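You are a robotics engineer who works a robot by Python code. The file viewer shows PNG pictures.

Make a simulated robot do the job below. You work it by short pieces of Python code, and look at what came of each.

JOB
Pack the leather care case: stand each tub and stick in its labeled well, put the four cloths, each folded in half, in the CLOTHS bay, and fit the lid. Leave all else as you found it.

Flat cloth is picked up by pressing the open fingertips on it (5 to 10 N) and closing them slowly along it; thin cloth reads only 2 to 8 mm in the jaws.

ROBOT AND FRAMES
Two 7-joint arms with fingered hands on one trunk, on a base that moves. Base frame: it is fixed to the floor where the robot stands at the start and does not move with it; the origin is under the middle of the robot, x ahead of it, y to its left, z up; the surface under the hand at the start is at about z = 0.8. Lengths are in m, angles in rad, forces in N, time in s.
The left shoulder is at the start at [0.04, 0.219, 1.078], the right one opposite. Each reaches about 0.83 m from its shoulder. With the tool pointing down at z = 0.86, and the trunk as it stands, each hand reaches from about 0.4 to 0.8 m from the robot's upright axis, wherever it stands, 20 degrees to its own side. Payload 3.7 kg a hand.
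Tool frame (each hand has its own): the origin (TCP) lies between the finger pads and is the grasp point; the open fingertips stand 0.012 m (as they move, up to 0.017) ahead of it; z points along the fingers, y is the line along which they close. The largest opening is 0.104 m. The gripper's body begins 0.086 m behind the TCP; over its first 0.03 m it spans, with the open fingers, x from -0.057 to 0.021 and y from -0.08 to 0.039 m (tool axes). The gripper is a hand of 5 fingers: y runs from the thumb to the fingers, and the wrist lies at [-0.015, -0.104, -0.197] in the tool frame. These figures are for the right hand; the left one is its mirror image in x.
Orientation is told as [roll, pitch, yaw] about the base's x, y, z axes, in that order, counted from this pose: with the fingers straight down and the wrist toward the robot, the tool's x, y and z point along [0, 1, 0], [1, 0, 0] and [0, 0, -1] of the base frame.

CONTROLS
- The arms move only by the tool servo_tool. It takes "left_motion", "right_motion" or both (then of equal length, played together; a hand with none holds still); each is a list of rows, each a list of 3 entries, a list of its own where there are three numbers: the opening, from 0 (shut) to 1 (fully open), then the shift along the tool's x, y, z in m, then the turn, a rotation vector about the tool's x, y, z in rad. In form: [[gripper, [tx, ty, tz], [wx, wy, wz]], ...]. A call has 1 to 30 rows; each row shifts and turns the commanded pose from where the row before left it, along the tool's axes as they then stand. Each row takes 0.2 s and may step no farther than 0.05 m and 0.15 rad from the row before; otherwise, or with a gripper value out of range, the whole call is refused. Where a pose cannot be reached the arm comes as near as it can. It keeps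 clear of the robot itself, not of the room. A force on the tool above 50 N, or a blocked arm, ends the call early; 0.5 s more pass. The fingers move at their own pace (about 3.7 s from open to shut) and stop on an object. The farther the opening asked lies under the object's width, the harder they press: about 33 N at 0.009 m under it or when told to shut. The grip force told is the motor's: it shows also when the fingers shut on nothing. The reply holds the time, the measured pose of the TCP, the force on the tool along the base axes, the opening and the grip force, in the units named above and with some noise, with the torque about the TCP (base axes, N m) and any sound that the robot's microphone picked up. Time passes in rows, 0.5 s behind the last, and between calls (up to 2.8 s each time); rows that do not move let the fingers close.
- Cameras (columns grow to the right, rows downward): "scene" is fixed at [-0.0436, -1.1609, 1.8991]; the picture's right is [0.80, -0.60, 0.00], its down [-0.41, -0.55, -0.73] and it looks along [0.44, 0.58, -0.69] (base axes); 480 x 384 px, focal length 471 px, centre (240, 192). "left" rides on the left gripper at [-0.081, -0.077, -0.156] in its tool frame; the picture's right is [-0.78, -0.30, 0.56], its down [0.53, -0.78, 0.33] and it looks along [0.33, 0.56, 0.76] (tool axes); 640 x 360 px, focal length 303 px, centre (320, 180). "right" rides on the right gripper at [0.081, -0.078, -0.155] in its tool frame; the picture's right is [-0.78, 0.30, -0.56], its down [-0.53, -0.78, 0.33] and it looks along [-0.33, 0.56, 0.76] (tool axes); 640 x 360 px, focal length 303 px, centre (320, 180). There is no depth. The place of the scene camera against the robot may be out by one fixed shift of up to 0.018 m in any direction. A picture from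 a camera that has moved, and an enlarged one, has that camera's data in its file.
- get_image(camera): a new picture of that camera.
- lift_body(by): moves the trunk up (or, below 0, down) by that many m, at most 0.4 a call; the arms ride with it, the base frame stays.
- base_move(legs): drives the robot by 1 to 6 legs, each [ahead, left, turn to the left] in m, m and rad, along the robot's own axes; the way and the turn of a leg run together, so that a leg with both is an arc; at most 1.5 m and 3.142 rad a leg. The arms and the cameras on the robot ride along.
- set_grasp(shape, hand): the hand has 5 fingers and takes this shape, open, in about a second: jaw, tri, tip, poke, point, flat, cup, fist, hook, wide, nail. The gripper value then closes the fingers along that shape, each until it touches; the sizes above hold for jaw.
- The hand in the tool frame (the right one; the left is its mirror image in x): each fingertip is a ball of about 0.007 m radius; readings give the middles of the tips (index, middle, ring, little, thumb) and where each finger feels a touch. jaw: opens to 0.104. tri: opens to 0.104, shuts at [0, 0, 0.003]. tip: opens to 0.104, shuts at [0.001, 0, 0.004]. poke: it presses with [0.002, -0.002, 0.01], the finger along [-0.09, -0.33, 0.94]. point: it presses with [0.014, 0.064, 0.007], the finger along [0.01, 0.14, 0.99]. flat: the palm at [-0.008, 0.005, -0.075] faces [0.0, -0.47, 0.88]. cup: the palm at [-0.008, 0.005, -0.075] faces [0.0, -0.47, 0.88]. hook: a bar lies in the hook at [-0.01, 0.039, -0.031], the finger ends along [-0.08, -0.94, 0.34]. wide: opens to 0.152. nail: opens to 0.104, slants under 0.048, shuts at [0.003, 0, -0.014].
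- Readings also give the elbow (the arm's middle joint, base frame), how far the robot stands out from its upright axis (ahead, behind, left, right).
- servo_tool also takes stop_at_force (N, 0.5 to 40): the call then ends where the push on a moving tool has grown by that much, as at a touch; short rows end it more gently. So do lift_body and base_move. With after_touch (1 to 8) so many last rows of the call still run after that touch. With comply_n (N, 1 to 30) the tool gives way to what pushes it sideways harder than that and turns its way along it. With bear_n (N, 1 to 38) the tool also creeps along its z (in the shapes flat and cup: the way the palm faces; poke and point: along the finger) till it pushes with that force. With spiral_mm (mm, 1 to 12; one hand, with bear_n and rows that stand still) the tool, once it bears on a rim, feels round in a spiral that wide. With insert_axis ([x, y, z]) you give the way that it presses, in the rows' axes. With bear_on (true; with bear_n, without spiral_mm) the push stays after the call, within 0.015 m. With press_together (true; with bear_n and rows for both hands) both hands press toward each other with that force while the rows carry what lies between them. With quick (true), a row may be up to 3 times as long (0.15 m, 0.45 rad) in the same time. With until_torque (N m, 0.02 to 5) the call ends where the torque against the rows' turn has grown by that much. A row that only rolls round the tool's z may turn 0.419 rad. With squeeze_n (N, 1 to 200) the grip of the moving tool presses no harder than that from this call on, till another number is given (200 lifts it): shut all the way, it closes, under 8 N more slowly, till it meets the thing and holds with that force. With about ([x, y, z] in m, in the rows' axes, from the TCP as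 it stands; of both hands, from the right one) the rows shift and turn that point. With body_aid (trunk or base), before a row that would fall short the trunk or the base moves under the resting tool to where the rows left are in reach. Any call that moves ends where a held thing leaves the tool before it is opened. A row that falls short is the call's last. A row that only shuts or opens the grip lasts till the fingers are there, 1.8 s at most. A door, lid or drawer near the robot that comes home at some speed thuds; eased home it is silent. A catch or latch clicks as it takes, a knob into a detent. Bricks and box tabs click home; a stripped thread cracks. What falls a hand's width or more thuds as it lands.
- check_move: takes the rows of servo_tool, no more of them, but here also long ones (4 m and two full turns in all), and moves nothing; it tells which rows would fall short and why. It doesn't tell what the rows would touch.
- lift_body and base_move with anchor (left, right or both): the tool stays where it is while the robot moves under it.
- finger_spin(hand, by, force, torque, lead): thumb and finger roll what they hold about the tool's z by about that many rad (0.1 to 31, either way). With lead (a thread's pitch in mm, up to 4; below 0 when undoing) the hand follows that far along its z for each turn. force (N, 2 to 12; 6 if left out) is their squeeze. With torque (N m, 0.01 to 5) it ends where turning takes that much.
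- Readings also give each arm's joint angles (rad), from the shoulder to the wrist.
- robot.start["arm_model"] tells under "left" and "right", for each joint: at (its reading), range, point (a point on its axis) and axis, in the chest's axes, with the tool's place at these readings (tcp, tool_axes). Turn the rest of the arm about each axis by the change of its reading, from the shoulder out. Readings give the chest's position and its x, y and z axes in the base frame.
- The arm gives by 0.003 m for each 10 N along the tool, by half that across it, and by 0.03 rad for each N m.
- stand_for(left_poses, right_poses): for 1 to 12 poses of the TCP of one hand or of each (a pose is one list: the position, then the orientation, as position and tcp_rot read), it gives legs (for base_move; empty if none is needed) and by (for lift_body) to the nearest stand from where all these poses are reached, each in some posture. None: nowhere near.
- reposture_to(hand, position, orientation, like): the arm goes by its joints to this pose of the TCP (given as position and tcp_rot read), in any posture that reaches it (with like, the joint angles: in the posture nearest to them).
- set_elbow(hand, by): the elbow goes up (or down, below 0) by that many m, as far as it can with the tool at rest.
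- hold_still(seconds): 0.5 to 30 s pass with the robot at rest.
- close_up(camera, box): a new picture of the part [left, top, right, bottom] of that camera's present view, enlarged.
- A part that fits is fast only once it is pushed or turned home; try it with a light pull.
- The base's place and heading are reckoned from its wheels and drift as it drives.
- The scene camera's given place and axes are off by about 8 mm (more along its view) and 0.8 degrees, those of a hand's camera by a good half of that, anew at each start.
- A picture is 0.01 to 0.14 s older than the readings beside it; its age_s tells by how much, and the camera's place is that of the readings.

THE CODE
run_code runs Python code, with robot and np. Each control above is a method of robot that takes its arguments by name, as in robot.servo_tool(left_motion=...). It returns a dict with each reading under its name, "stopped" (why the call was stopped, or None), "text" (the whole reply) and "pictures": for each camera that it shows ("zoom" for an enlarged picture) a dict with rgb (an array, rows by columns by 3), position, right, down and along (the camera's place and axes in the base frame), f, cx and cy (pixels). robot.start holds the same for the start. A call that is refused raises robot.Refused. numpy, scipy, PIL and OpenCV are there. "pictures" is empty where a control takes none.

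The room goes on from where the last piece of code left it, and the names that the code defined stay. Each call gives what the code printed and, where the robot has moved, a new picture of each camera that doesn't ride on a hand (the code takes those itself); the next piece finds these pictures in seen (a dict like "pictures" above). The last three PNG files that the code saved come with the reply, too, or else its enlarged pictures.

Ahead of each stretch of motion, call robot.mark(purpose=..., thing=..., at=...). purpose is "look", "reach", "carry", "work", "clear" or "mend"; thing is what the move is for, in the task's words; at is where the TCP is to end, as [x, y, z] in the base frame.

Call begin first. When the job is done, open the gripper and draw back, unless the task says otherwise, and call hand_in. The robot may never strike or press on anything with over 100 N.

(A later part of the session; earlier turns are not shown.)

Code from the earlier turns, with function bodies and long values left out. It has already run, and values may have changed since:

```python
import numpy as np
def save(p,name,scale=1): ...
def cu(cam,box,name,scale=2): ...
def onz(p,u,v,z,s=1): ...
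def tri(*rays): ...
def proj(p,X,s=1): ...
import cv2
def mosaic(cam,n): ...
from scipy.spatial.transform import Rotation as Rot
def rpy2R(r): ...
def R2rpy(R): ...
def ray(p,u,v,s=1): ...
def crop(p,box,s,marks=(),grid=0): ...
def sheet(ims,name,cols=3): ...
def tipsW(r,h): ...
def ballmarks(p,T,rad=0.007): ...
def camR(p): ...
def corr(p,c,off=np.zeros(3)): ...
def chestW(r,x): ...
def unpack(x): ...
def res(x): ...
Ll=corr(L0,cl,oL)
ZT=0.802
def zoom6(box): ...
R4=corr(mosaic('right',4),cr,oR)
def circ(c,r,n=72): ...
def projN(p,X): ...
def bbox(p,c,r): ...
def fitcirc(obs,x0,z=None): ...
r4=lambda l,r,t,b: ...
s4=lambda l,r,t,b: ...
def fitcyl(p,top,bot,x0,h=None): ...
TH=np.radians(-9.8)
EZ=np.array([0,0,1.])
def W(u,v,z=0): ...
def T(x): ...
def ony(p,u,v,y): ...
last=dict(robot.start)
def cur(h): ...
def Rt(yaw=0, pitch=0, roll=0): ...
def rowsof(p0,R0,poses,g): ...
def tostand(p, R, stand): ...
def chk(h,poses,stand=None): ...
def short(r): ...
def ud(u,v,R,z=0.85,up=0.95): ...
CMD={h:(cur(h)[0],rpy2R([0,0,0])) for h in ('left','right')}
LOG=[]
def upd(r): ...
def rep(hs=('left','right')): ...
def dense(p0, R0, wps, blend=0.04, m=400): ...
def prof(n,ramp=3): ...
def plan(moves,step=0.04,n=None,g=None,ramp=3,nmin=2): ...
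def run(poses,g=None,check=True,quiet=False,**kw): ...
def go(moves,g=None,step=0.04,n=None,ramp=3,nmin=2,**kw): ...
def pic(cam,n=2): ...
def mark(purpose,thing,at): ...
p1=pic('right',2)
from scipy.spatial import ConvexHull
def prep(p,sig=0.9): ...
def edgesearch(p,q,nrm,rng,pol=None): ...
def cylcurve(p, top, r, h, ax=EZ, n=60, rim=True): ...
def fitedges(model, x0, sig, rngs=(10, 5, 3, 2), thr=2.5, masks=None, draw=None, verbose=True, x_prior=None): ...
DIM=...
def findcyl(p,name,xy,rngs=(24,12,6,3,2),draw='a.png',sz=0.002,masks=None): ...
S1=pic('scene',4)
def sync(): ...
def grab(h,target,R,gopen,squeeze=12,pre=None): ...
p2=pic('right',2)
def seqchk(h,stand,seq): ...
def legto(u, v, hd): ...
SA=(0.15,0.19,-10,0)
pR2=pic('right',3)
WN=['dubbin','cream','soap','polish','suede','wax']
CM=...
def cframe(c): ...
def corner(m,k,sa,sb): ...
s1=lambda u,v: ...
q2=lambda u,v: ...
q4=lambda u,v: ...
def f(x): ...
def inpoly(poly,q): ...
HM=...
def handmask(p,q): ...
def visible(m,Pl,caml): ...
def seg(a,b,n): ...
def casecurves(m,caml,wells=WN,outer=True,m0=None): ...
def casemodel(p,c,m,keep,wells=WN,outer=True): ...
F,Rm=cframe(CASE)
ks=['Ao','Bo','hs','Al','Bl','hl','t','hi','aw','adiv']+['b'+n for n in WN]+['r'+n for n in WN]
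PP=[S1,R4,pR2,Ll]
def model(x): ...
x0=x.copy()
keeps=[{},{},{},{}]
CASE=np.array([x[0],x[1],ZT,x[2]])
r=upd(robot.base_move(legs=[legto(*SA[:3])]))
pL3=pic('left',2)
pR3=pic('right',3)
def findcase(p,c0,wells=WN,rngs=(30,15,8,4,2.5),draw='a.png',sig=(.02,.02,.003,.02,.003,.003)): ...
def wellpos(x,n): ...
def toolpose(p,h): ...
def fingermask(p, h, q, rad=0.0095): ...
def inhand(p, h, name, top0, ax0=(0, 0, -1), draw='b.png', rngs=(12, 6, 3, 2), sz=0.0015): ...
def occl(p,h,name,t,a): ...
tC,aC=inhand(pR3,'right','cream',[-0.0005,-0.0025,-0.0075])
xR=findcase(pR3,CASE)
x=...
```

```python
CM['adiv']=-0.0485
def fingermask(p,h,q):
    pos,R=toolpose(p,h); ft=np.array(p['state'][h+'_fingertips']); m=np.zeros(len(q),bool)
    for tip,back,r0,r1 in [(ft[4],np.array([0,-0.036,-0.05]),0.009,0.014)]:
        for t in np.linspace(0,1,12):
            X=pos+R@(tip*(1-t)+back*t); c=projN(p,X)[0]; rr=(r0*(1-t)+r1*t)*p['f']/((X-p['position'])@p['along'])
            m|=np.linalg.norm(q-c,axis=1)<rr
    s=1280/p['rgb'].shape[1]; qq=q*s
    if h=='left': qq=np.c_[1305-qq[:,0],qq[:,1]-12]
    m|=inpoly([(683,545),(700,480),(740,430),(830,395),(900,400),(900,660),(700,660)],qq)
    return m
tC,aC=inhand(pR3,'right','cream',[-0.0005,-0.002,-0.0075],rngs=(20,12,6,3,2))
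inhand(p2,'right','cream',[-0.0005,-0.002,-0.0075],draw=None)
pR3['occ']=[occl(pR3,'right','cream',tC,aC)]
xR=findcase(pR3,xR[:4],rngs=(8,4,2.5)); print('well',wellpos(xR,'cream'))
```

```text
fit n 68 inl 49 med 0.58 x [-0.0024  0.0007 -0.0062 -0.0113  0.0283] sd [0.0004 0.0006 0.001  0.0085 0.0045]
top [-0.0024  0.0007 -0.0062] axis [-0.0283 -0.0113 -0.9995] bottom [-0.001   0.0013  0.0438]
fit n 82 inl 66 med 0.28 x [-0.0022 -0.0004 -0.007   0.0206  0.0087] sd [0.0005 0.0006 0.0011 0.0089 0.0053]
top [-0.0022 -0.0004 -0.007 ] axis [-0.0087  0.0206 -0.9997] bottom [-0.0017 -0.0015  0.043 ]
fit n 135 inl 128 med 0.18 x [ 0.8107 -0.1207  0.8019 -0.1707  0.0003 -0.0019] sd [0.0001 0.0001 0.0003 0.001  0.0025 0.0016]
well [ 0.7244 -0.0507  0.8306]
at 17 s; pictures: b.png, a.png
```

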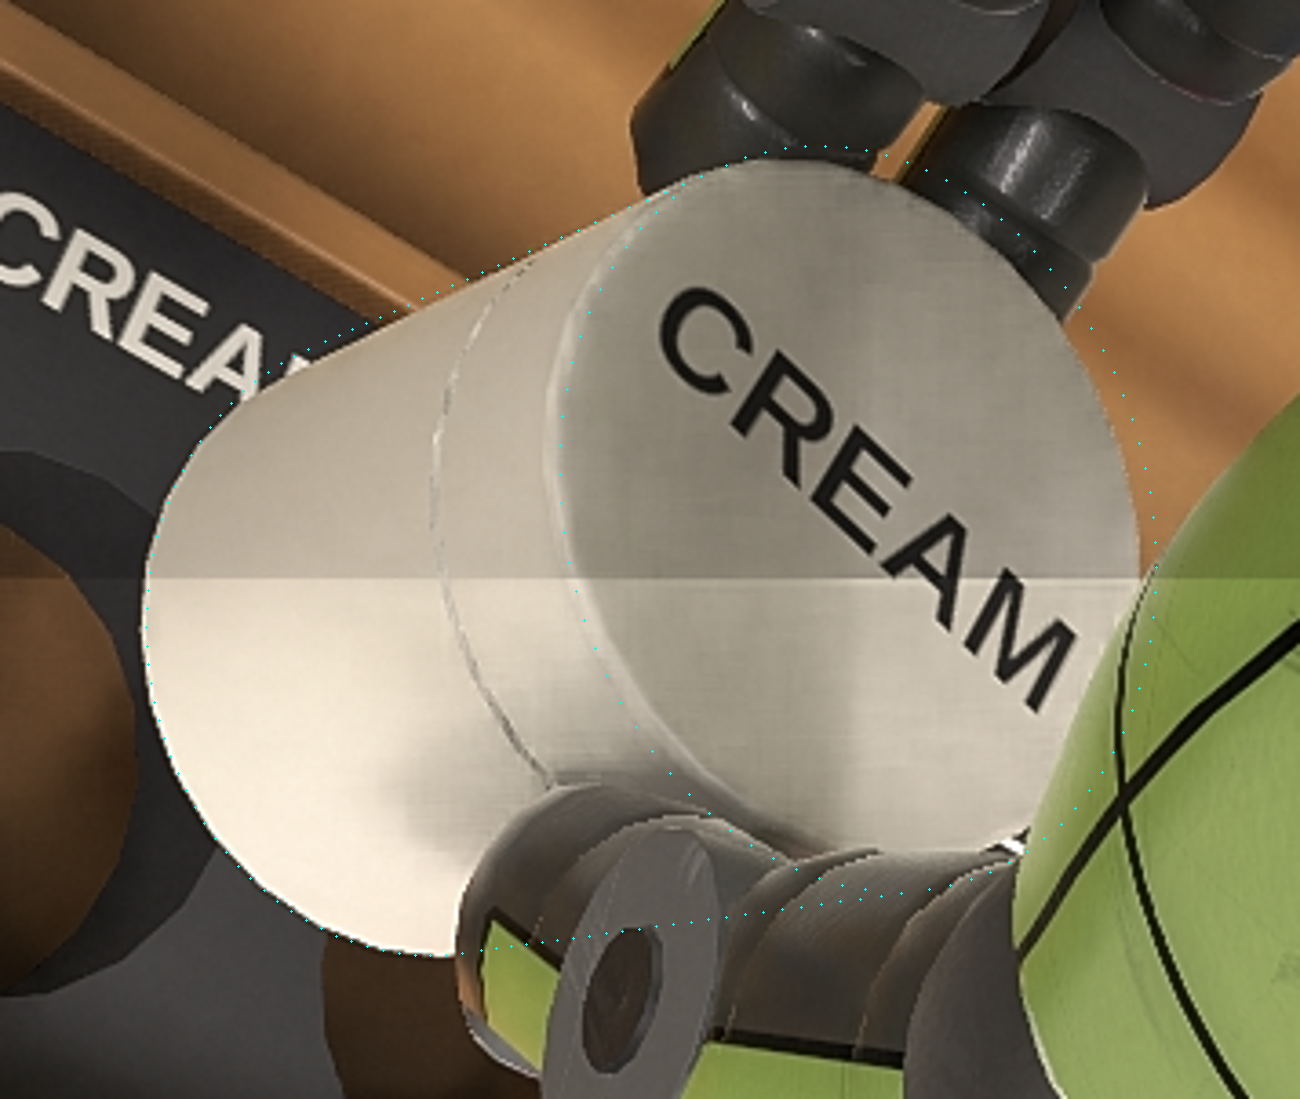

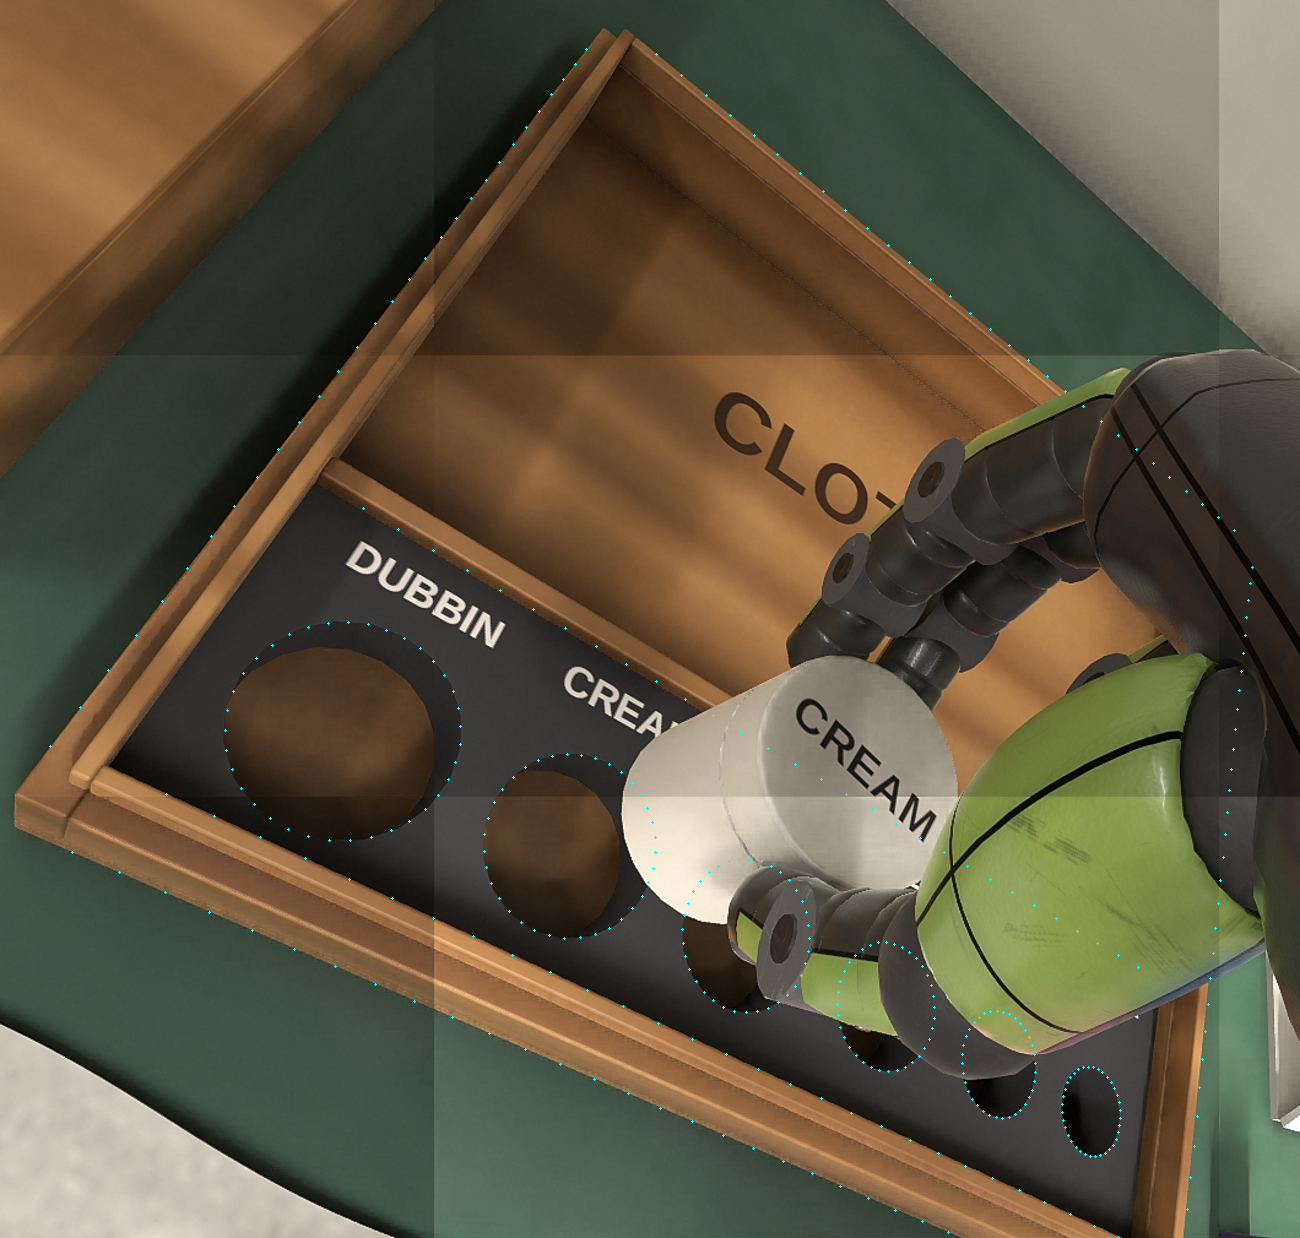

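```python
def inhand2(p,h,name,top0,ax0=(0,0,-1),draw='b.png',rngs=(12,8,8,5,3,2),sz=0.004,sr=0.0001,sh=0.001):
    r,hh=DIM[name]; pos,R=toolpose(p,h); ax0=np.array(ax0,float)
    def geo(x): return x[:3],Rot.from_rotvec([x[3],x[4],0]).as_matrix()@ax0
    def model(x):
        t,a=geo(x); return [(p,*cylcurve(p,pos+R@t,x[5],x[6],R@a,n=100))]
    x=fitedges(model,np.r_[top0,0,0,r,hh],[.004,.004,sz,.05,.05,sr,sh],rngs,masks=lambda p,q,k:fingermask(p,h,q),draw=draw)
    t,a=geo(x); print('top',t,'axis',a,'bottom',t-a*x[6]); return t,a
inhand2(pR3,'right','cream',[-0.002,-0.001,-0.005],draw='a.png')
inhand2(p2,'right','cream',[-0.002,-0.001,-0.005],draw='b.png')
for p in (p2,pR2,pR3):
    pos,R=toolpose(p,'right'); print(R.T@(p['raw']['position']-pos), Rot.from_matrix(R.T@camR(p['raw'])).as_rotvec())
```

```text
fit n 86 inl 67 med 0.52 x [-0.0044  0.0035 -0.001   0.019   0.0367  0.0208  0.0502] sd [0.0005 0.0006 0.001  0.0067 0.006  0.0001 0.0007]
top [-0.0044  0.0035 -0.001 ] axis [-0.0367  0.019  -0.9991] bottom [-0.0026  0.0026  0.0492]
fit n 101 inl 94 med 0.35 x [-0.0045  0.0026 -0.0011  0.0262  0.0187  0.0208  0.0502] sd [0.0006 0.0007 0.0012 0.008  0.0069 0.0001 0.0008]
top [-0.0045  0.0026 -0.0011] axis [-0.0187  0.0262 -0.9995] bottom [-0.0036  0.0013  0.0491]
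[ 0.0816 -0.0784 -0.1561] [-0.6724  0.6717  2.5061]
[ 0.0825 -0.0774 -0.1559] [-0.6745  0.6722  2.5064]
[ 0.0828 -0.0774 -0.1561] [-0.6754  0.67    2.507 ]
at 17 s; pictures: a.png, b.png
```

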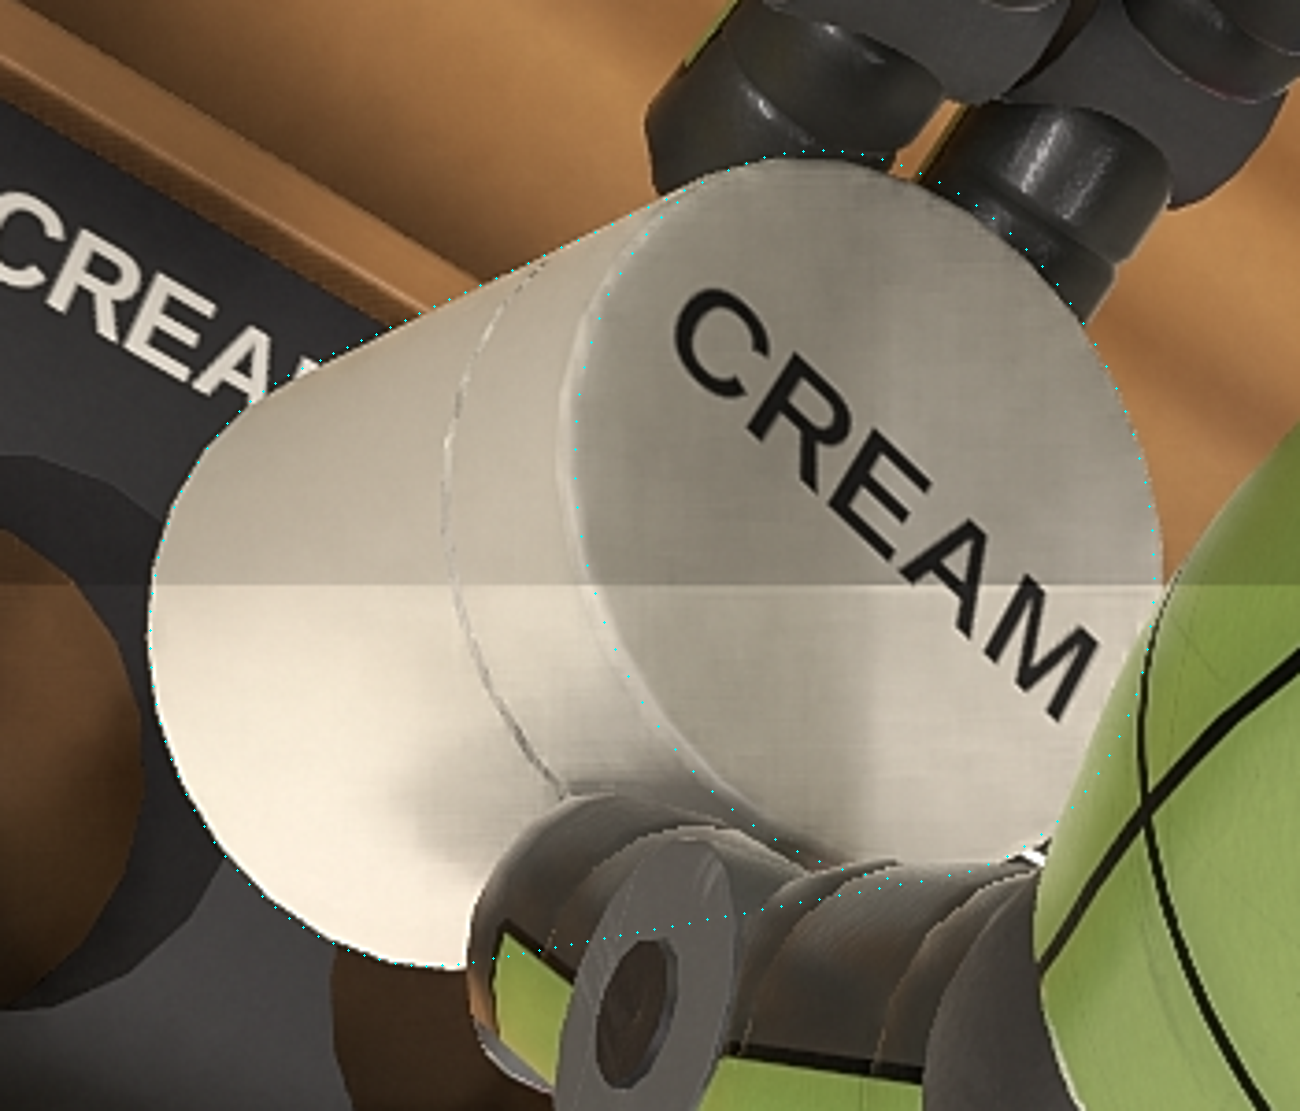

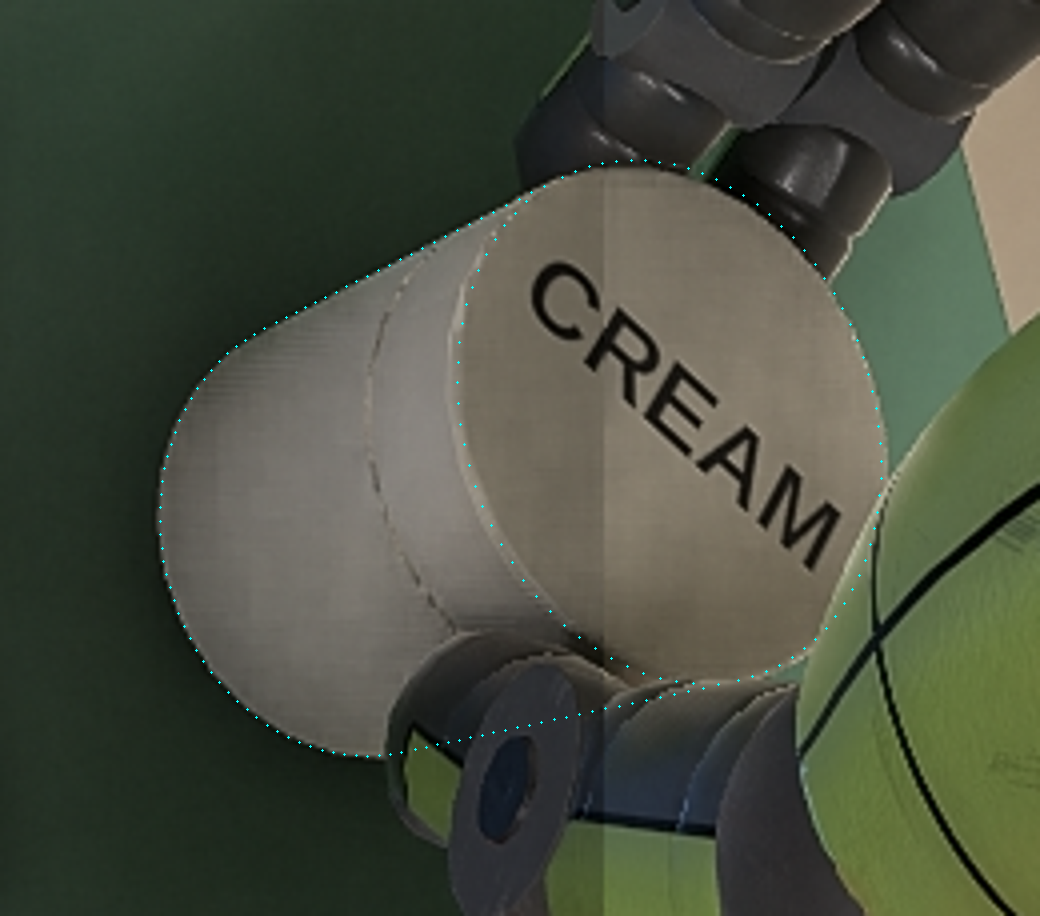

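```python
def cylcurve(p,top,r,h,ax=EZ,n=60,rim=True,bev=0.0004):
    ax=ax/np.linalg.norm(ax); d=np.array(p['position'])-top; e1=d-ax*(d@ax); D=np.linalg.norm(e1); e1/=D; e2=np.cross(ax,e1)
    a0=np.arccos(min(r/D,0.99)); Pn=[];Tn=[]
    def arc(c,A,rr):
        Pn.append(c+rr*(np.outer(np.cos(A),e1)+np.outer(np.sin(A),e2))); Tn.append(-np.outer(np.sin(A),e1)+np.outer(np.cos(A),e2))
    arc(top-ax*bev,np.linspace(a0,2*np.pi-a0,n//2),r); arc(top-ax*(h-bev),np.linspace(-a0,a0,n//2),r)
    for s in (1,-1):
        b=top+r*(np.cos(a0)*e1+s*np.sin(a0)*e2); k=np.linspace(0.05,0.95,n//4); Pn.append(b-np.outer(k*h,ax)); Tn.append(np.tile(ax,(len(k),1)))
    if rim: arc(top,np.linspace(-a0*0.85,a0*0.85,n//3),r-0.0008)
    return np.vstack(Pn),np.vstack(Tn)
for p,mk in ((p1,None),(p2,lambda p,q,k:fingermask(p,'right',q))):
    x=fitedges(lambda x:[(p,*cylcurve(p,np.array([x[0],x[1],x[4]+x[2]]),x[3],x[2],n=100,rim=False))],[0.3019,-0.6488,0.05,0.0204,0.802],[.02,.02,.002,.001,.0005],(10,6,3,2),draw='b.png',masks=mk)
DIM['cream']=(x[3],x[2])
tC,aC=inhand2(pR3,'right','cream',[-0.002,-0.001,-0.008],draw='a.png',sz=0.002)
_=inhand2(p2,'right','cream',[-0.002,-0.001,-0.008],draw=None,sz=0.002)
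```

```text
fit n 150 inl 150 med 0.06 x [ 0.3019 -0.6477  0.0501  0.0206  0.802 ] sd [0.0001 0.0003 0.0006 0.0001 0.0005]
fit n 88 inl 83 med 0.21 x [ 0.302  -0.6468  0.0498  0.0197  0.802 ] sd [0.0002 0.0004 0.0007 0.0002 0.0005]
fit n 92 inl 81 med 0.35 x [-0.0003  0.0002 -0.0068  0.006   0.0136  0.0197  0.0498] sd [0.0005 0.0006 0.0011 0.008  0.0056 0.0001 0.0008]
top [-0.0003  0.0002 -0.0068] axis [-0.0136  0.006  -0.9999] bottom [ 0.0004 -0.0001  0.043 ]
fit n 97 inl 87 med 0.21 x [-0.0003 -0.0011 -0.0076  0.0118  0.0019  0.0197  0.0498] sd [0.0005 0.0007 0.0012 0.0095 0.0065 0.0001 0.0008]
top [-0.0003 -0.0011 -0.0076] axis [-0.0019  0.0118 -0.9999] bottom [-0.0002 -0.0016  0.0422]
at 17 s; pictures: b.png, a.png
```

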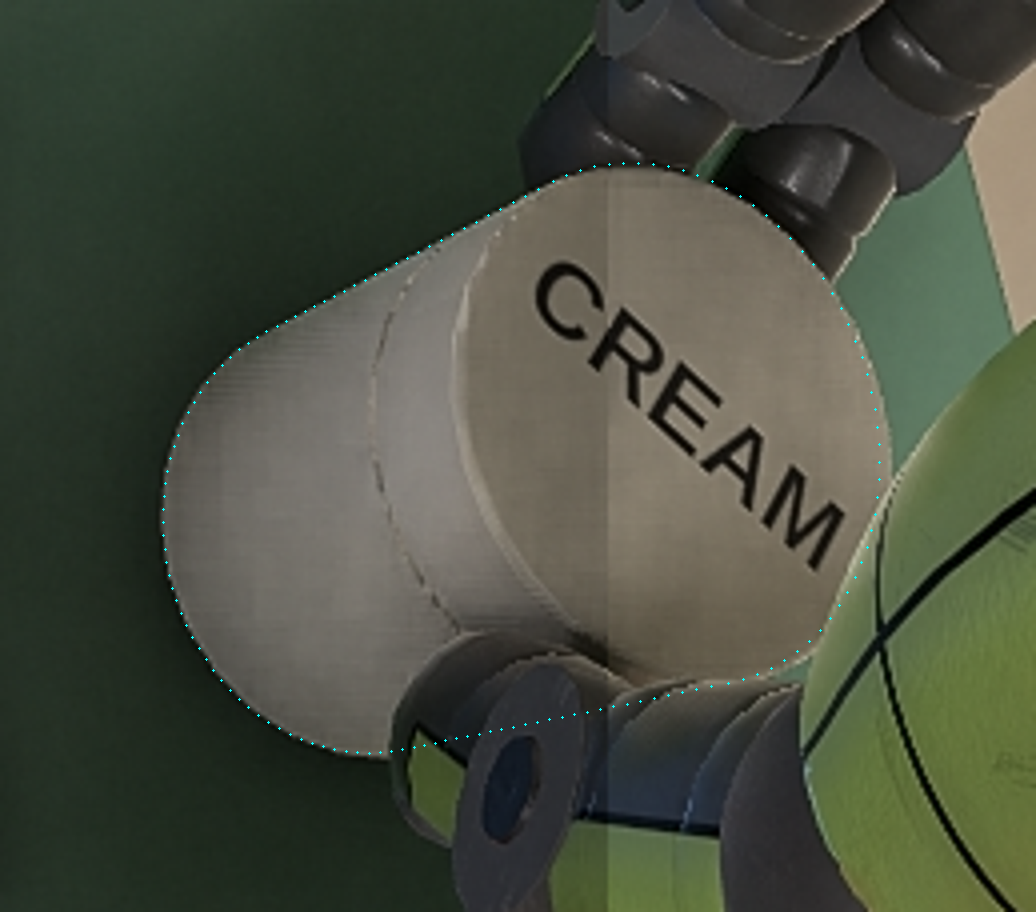

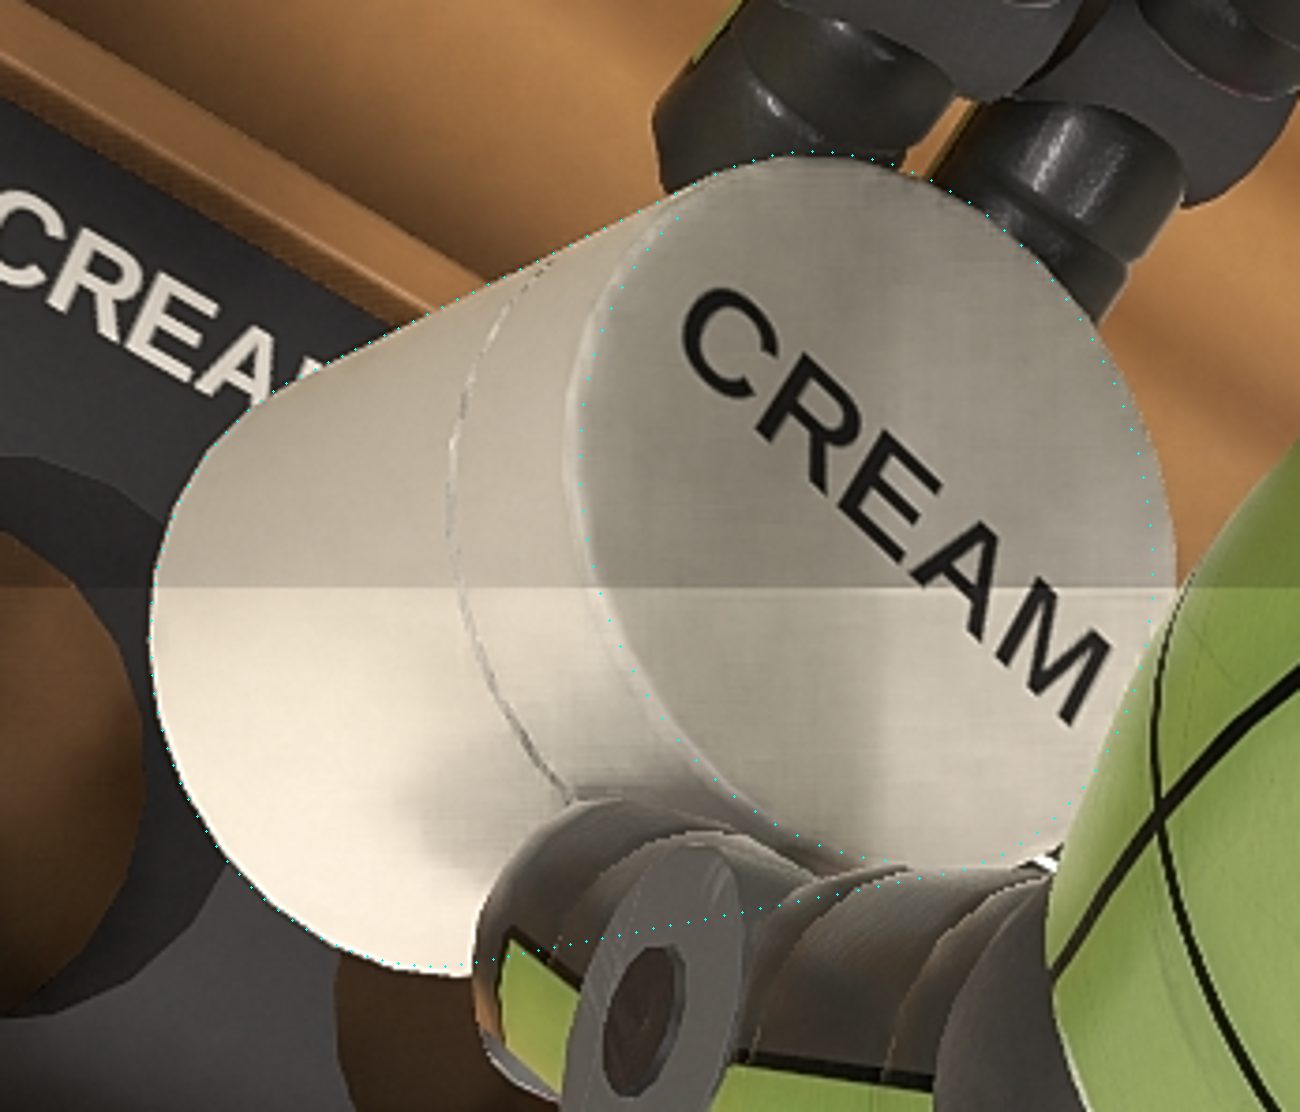

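```python
def inhand3(p,h,name,top0,ax0=(0,0,-1),draw='b.png',rngs=(12,8,5,3,2),sz=0.0015,rim=False,sq=0.05):
    r,hh=DIM[name]; pos,R=toolpose(p,h); ax0=np.array(ax0,float)
    def geo(x): return x[:3],Rot.from_rotvec([x[3],x[4],0]).as_matrix()@ax0
    def model(x):
        t,a=geo(x); c=pos+R@t; A=R@a; ey=R[:,1]-A*(A@R[:,1]); ey/=np.linalg.norm(ey); ex=np.cross(ey,A)
        M=np.eye(3)+x[5]*np.outer(ey,ey)+x[6]*np.outer(ex,ex); pp=dict(position=np.linalg.solve(M,p['position']-c)+c)
        Pn,Tn=cylcurve(pp,c,r,hh,A,n=100,rim=rim); return [(p,(Pn-c)@M.T+c,Tn@M.T)]
    x=fitedges(model,np.r_[top0,0,0,0,0],[.004,.004,sz,.05,.05,sq,sq/2],rngs,masks=lambda p,q,k:fingermask(p,h,q),draw=draw)
    t,a=geo(x); print('top',t,'axis',a,'bottom',t-a*hh,'oval',x[5:]); return t,a
DIM['cream']=(0.0206,0.05)
tC,aC=inhand3(pR3,'right','cream',[-0.0005,-0.001,-0.0075],draw='a.png')
_=inhand3(p2,'right','cream',[-0.0005,-0.001,-0.0085],draw='b.png')
print(last['right_fingertips'],last['right_touch'])
```

```text
fit n 97 inl 97 med 0.1 x [-0.0005 -0.0006 -0.0074 -0.0084  0.0003 -0.0454  0.008 ] sd [0.0008 0.0008 0.0012 0.0126 0.0092 0.0104 0.0116]
top [-0.0005 -0.0006 -0.0074] axis [-0.0003 -0.0084 -1.    ] bottom [-0.0005 -0.0002  0.0426] oval [-0.0454  0.008 ]
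fit n 100 inl 100 med 0.08 x [-0.0004 -0.002  -0.0082 -0.0057 -0.0122 -0.0444  0.0006] sd [0.0008 0.0009 0.0013 0.0164 0.0114 0.0136 0.014 ]
top [-0.0004 -0.002  -0.0082] axis [ 0.0122 -0.0057 -0.9999] bottom [-0.001  -0.0017  0.0418] oval [-0.0444  0.0006]
[[0.0078, 0.0208, 0.0041], [-0.0094, 0.0202, 0.004], [-0.025, -0.0033, -0.0647], [-0.0379, -0.0068, -0.0706], [0.0001, -0.0261, 0.0026]] [[0.0073, 0.0168, 0.0038], [-0.0071, 0.0171, 0.0044], None, None, [0.0, -0.0204, 0.0038]]
at 17 s; pictures: a.png, b.png
```

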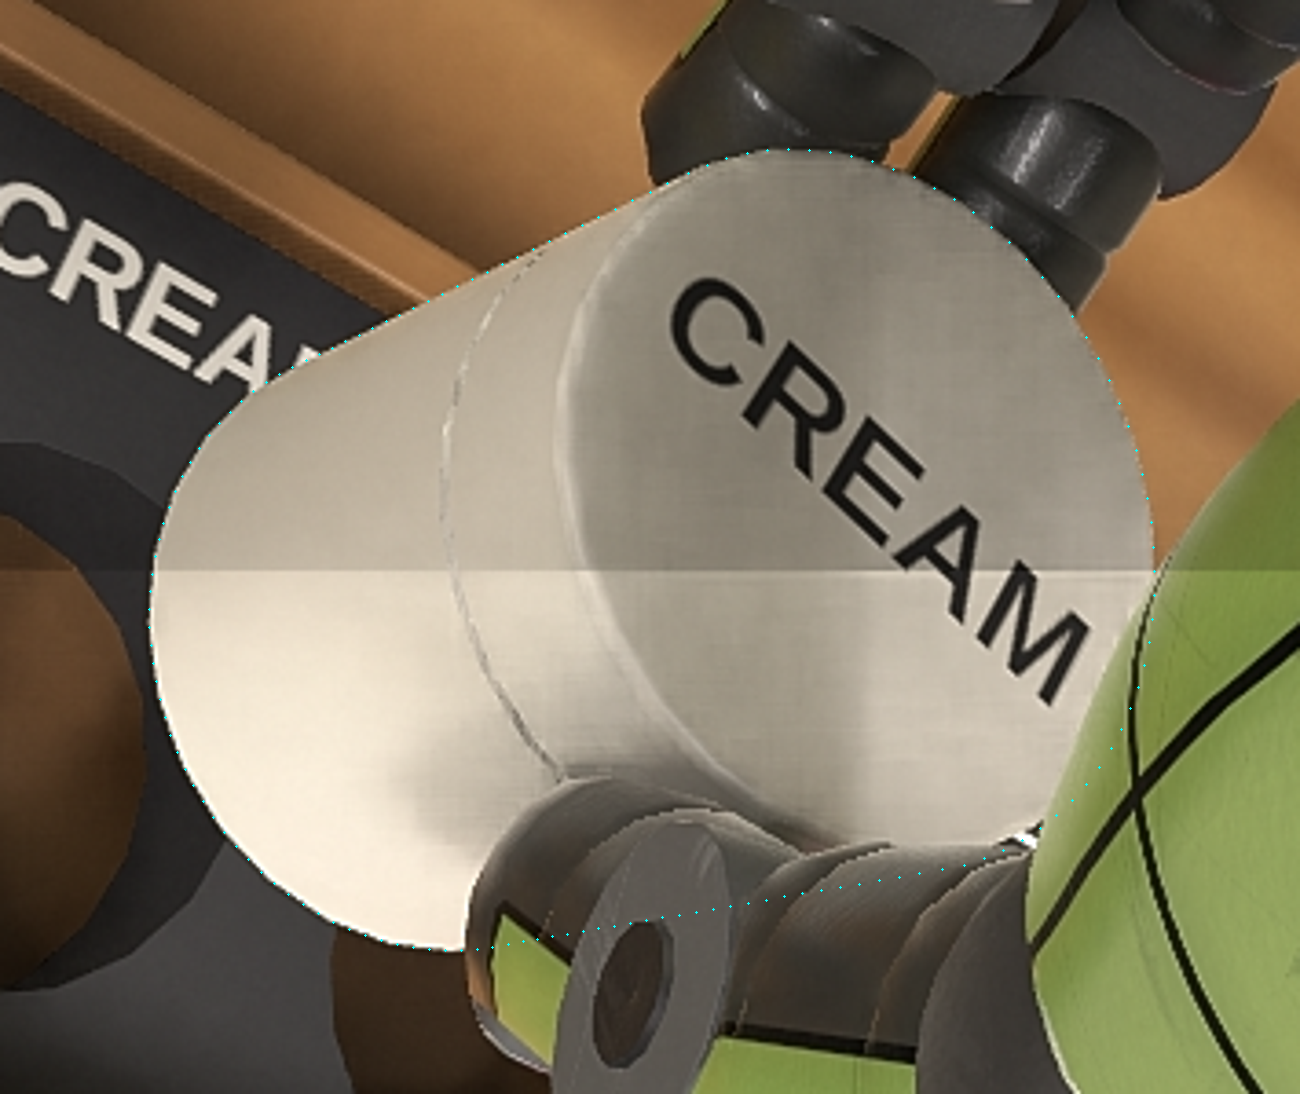

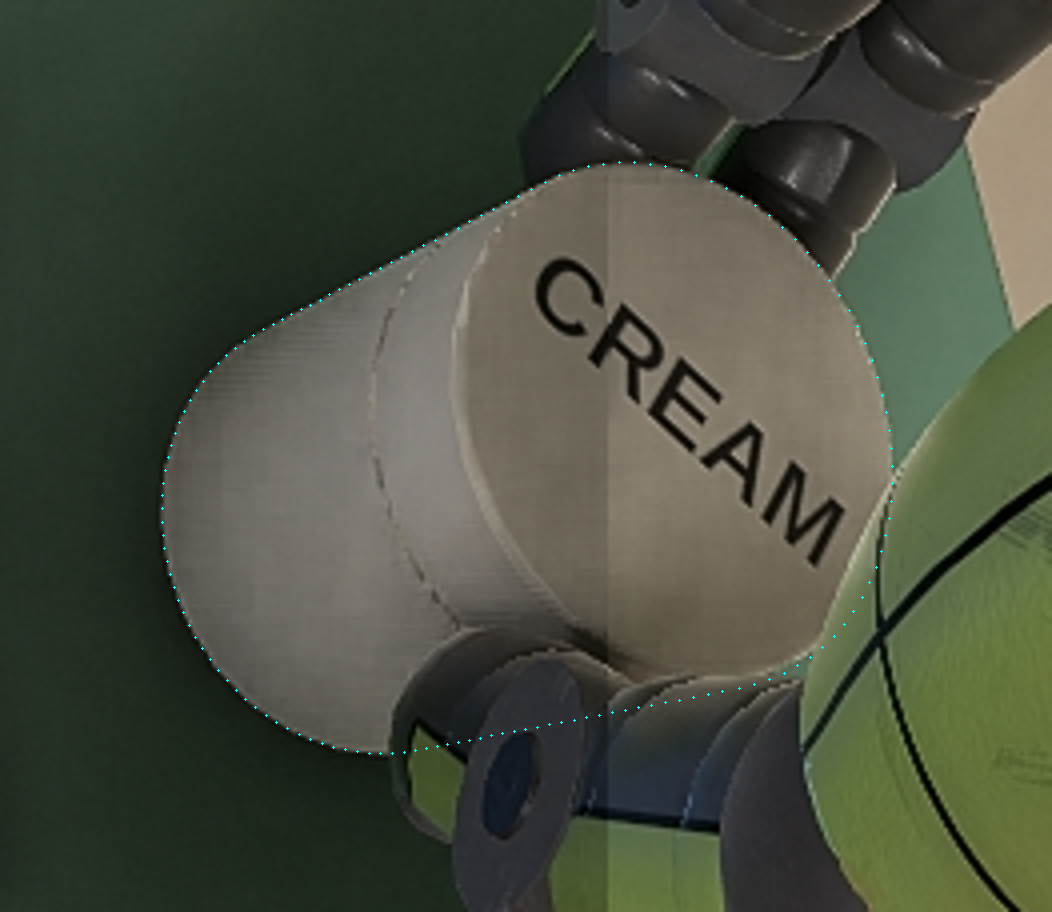

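```python
def placepose(h,t,a,hh,well,Rnow,dz):
    # tool pose that stands the held cylinder upright with its bottom dz over the point well
    A=Rnow@a; v=np.cross(A,EZ); Rn=Rot.from_rotvec(v*np.arcsin(min(1,np.linalg.norm(v)))/(np.linalg.norm(v)+1e-12)).as_matrix()@Rnow
    return well+EZ*dz-Rn@(t-a*hh),Rn
sync()
wC=wellpos(xR,'cream'); tp=placepose('right',tC,aC*[0.5,0.5,1],0.05,wC,CMD['right'][1],0.006); print(tp[0])
pd=np.array([0.9337,0.4825,0.8475])
mark('reach','DUBBIN tub',pd)
ps=plan({'right':[tp],'left':[(pd,Rt(10))]},step=0.025); n=len(ps['left'])
for h in ps: ps[h]=ps[h]+[ps[h][-1]]*3
r=run(ps,{'left':[0.64]*n+[0]*3,'right':0},squeeze_n=7)
print(last['left_fingertips'],last.get('left_touch'),last['right_fingertips'])
pR4=pic('right',3); pL4=pic('left',3)
tC,aC=inhand3(pR4,'right','cream',tC,draw=None)
pR4['occ']=[occl(pR4,'right','cream',tC,aC)]
xR=findcase(pR4,xR[:4],rngs=(12,8,4,2.5)); pos,R=cur('right'); print('well',wellpos(xR,'cream'),'bottom',pos+R@(tC-aC*0.05))
DIM['dubbin']=(0.0237,0.05)
tD,aD=inhand3(pL4,'left','dubbin',[0,-0.001,-0.0058],draw='b.png',rngs=(20,12,8,5,3,2))
```

```text
[ 0.7251 -0.0503  0.8792]
right T [0.7232 0.0742 0.8792] err [ 0.2  0.3 -0. ] [ 0.001  0.005 -0.002] F [-0.2, 0.0, -0.5] w 0.0326 ff 6.7 elb [ 0.4329 -0.1555  1.    ] q [1.293, 0.293, -1.162, 1.499, -2.377, 1.463, -2.255]
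left T [0.8379 0.6349 0.8483] err [0.  0.5 0.8] [0.005 0.002 0.001] F [-0.3, 0.1, 0.0] w 0.0 ff 3.1 elb [0.4372 0.6356 1.0207] q [1.171, 1.049, -0.963, 1.035, 1.086, -1.063, 0.297]
t 21.9 stopped None base [0.1841, 0.1689, -0.346] chest z 1.0764
[[-0.0078, 0.0032, 0.004], [0.0098, 0.0029, 0.0038], [0.0247, -0.0077, -0.0592], [0.0359, -0.0079, -0.0646], [-0.0002, -0.0063, 0.0032]] None [[0.008, 0.0216, 0.0044], [-0.0088, 0.0224, 0.0041], [-0.025, -0.0033, -0.0647], [-0.0379, -0.0068, -0.0706], [-0.0001, -0.0273, 0.0026]]
fit n 100 inl 99 med 0.11 x [-0.0004 -0.0011 -0.0072 -0.0241 -0.0091 -0.0357  0.0079] sd [0.0008 0.0009 0.0012 0.0124 0.0091 0.0101 0.0119]
top [-0.0004 -0.0011 -0.0072] axis [ 0.0091 -0.0241 -0.9997] bottom [-0.0009  0.0001  0.0428] oval [-0.0357  0.0079]
fit n 117 inl 104 med 0.17 x [ 0.8108 -0.1206  0.8013 -0.1711  0.0012 -0.0019] sd [0.0002 0.0001 0.0003 0.0009 0.0022 0.0014]
well [ 0.7246 -0.0505  0.83  ] bottom [ 0.7249 -0.0508  0.8364]
fit n 13 inl 10 med 0.39 x [ 0.0036  0.0049 -0.0066 -0.024  -0.0037  0.0302 -0.0052] sd [0.001  0.0015 0.0014 0.0475 0.0391 0.0448 0.0214]
top [ 0.0036  0.0049 -0.0066] axis [ 0.0037 -0.024  -0.9997] bottom [0.0034 0.0061 0.0434] oval [ 0.0302 -0.0052]
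at 22 s; pictures: scene, a.png, b.png
```

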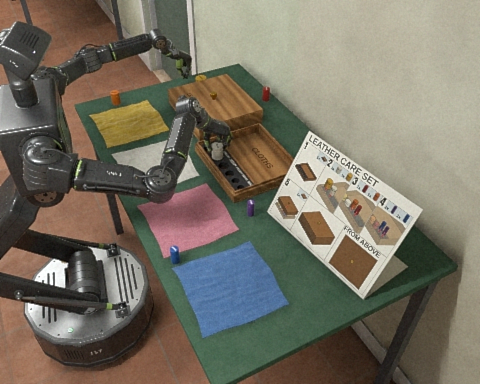

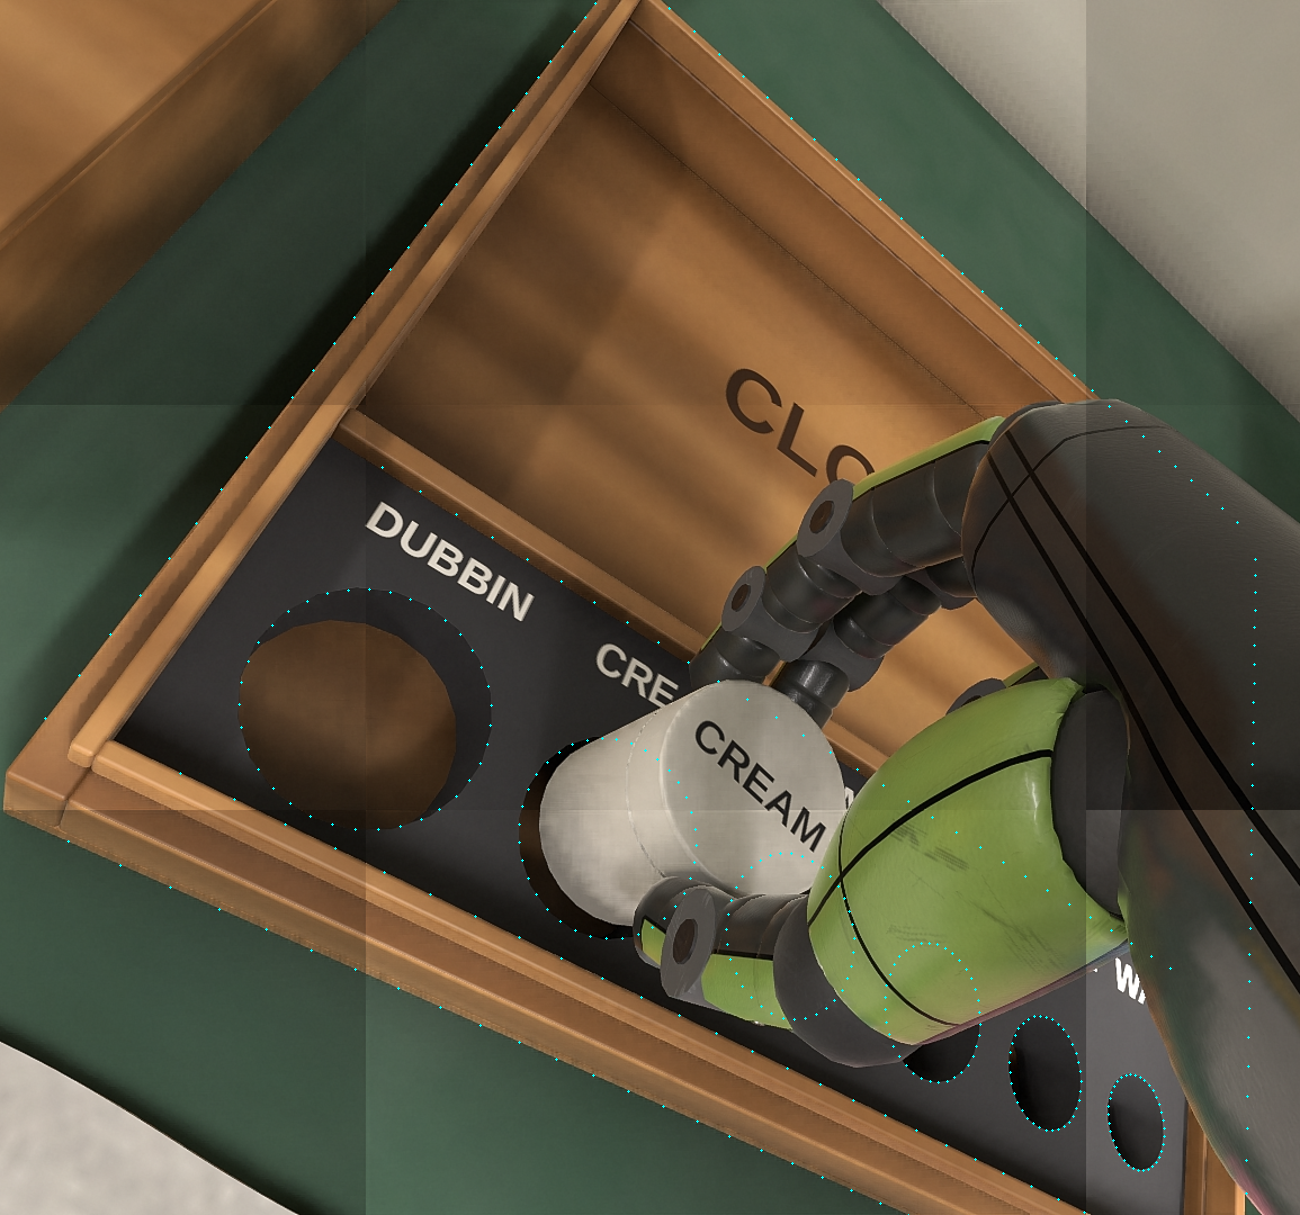

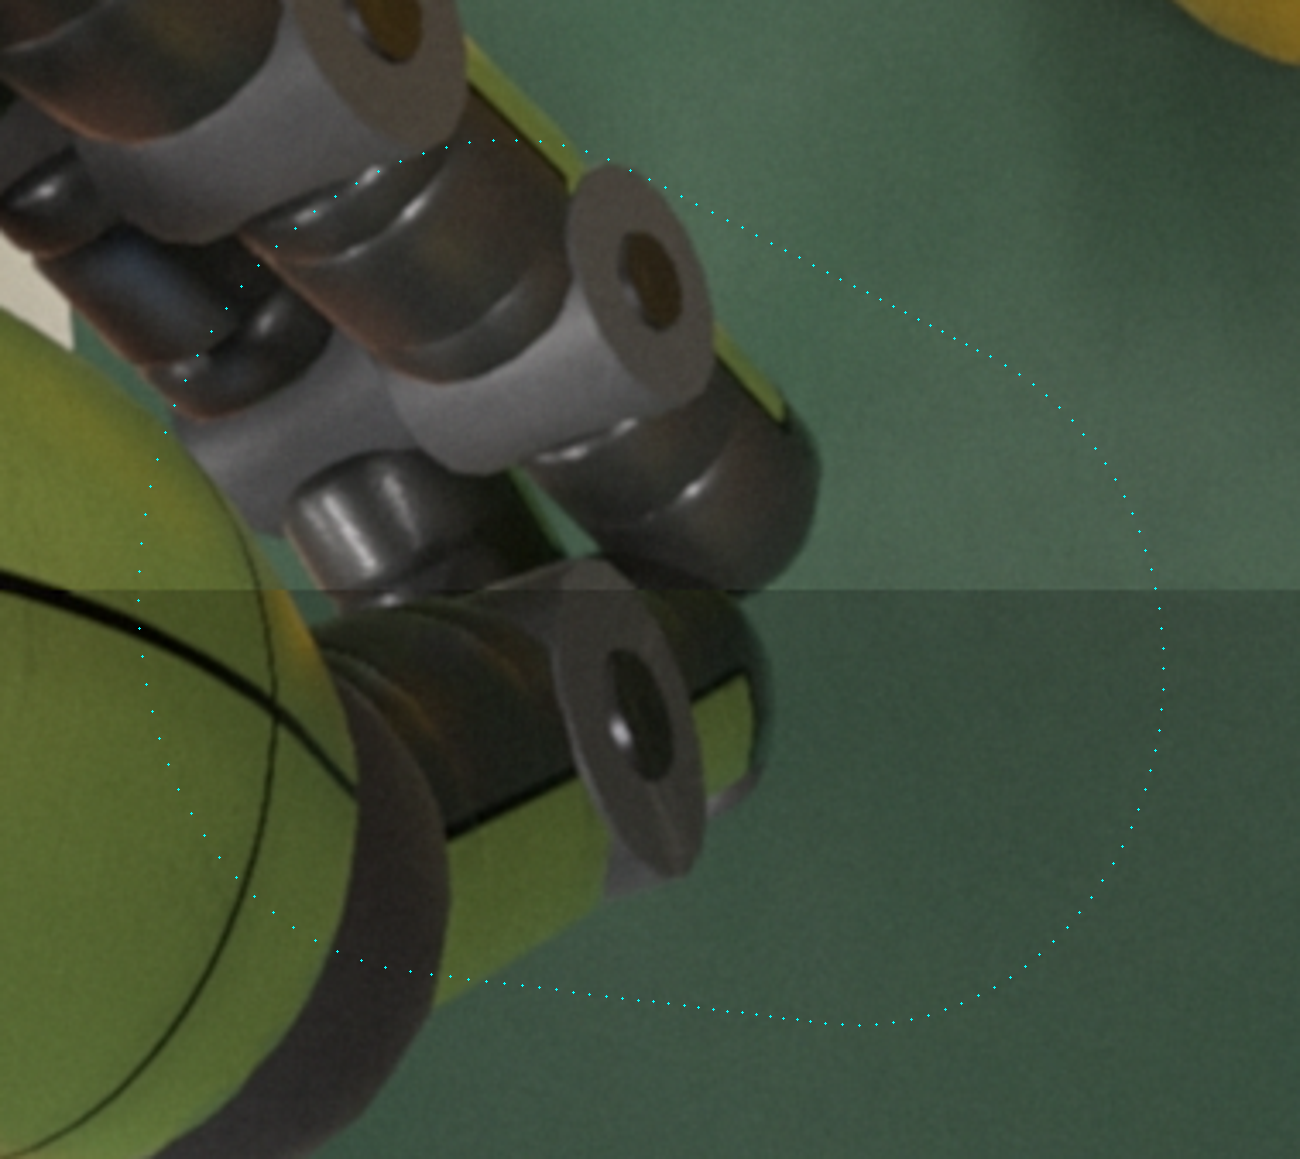

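```python
save(pL4,'a.png',0.8)
z=cu('scene',[160,50,240,114],'b.png',2)
print(LOG[-1]['text'])
```

```text
clock: 21.9
left_position: [0.9337, 0.483, 0.8483]
left_tcp_rot: [0.005, 0.002, 0.004]
left_force: [-0.3, 0.1, 0.0]
left_mean force: [0.0, 0.12, -0.02]
left_torque: [-0.01, -0.05, 0.0]
left_width: 0.0
left_finger_force: 3.1
left_shape: tri
left_fingertips: [[-0.0078, 0.0032, 0.004], [0.0098, 0.0029, 0.0038], [0.0247, -0.0077, -0.0592], [0.0359, -0.0079, -0.0646], [-0.0002, -0.0063, 0.0032]]
left_joint angles: [1.171, 1.049, -0.963, 1.035, 1.086, -1.063, 0.297]
left_elbow: [0.539, 0.5519, 1.0207]
right_position: [0.7253, -0.05, 0.8792]
right_tcp_rot: [0.0, 0.009, -0.18]
right_force: [-0.2, 0.0, -0.5]
right_mean force: [-0.19, 0.03, -0.51]
right_torque: [0.0, -0.02, 0.01]
right_width: 0.0326
right_finger_force: 6.7
right_shape: tri
right_fingertips: [[0.008, 0.0216, 0.0044], [-0.0088, 0.0224, 0.0041], [-0.025, -0.0033, -0.0647], [-0.0379, -0.0068, -0.0706], [-0.0001, -0.0273, 0.0026]]
right_touch: [[0.0078, 0.0171, 0.0039], [-0.0069, 0.0166, 0.0044], -, -, [0.0003, -0.0203, 0.0032]]
right_joint angles: [1.293, 0.293, -1.162, 1.499, -2.377, 1.463, -2.255]
right_elbow: [0.4001, -0.2269, 1.0]
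left joints allow a turn about the tool's z of: [0.698, -1.396]
right joints allow a turn about the tool's z of: [1.745, -0.524]
trunk travel left (down, up): [-0.314, 0.157]
robot x, y, heading: [0.1841, 0.1689, -0.346]
stands out: [0.65, 0.39, 0.62, 0.37]
chest position: [0.1852, 0.1659, 1.0764]
chest axes: [[0.9394, -0.3428, -0.0025], [0.3428, 0.9394, -0.0019], [0.003, 0.001, 1.0]]
at 22 s; pictures: a.png, b.png
```

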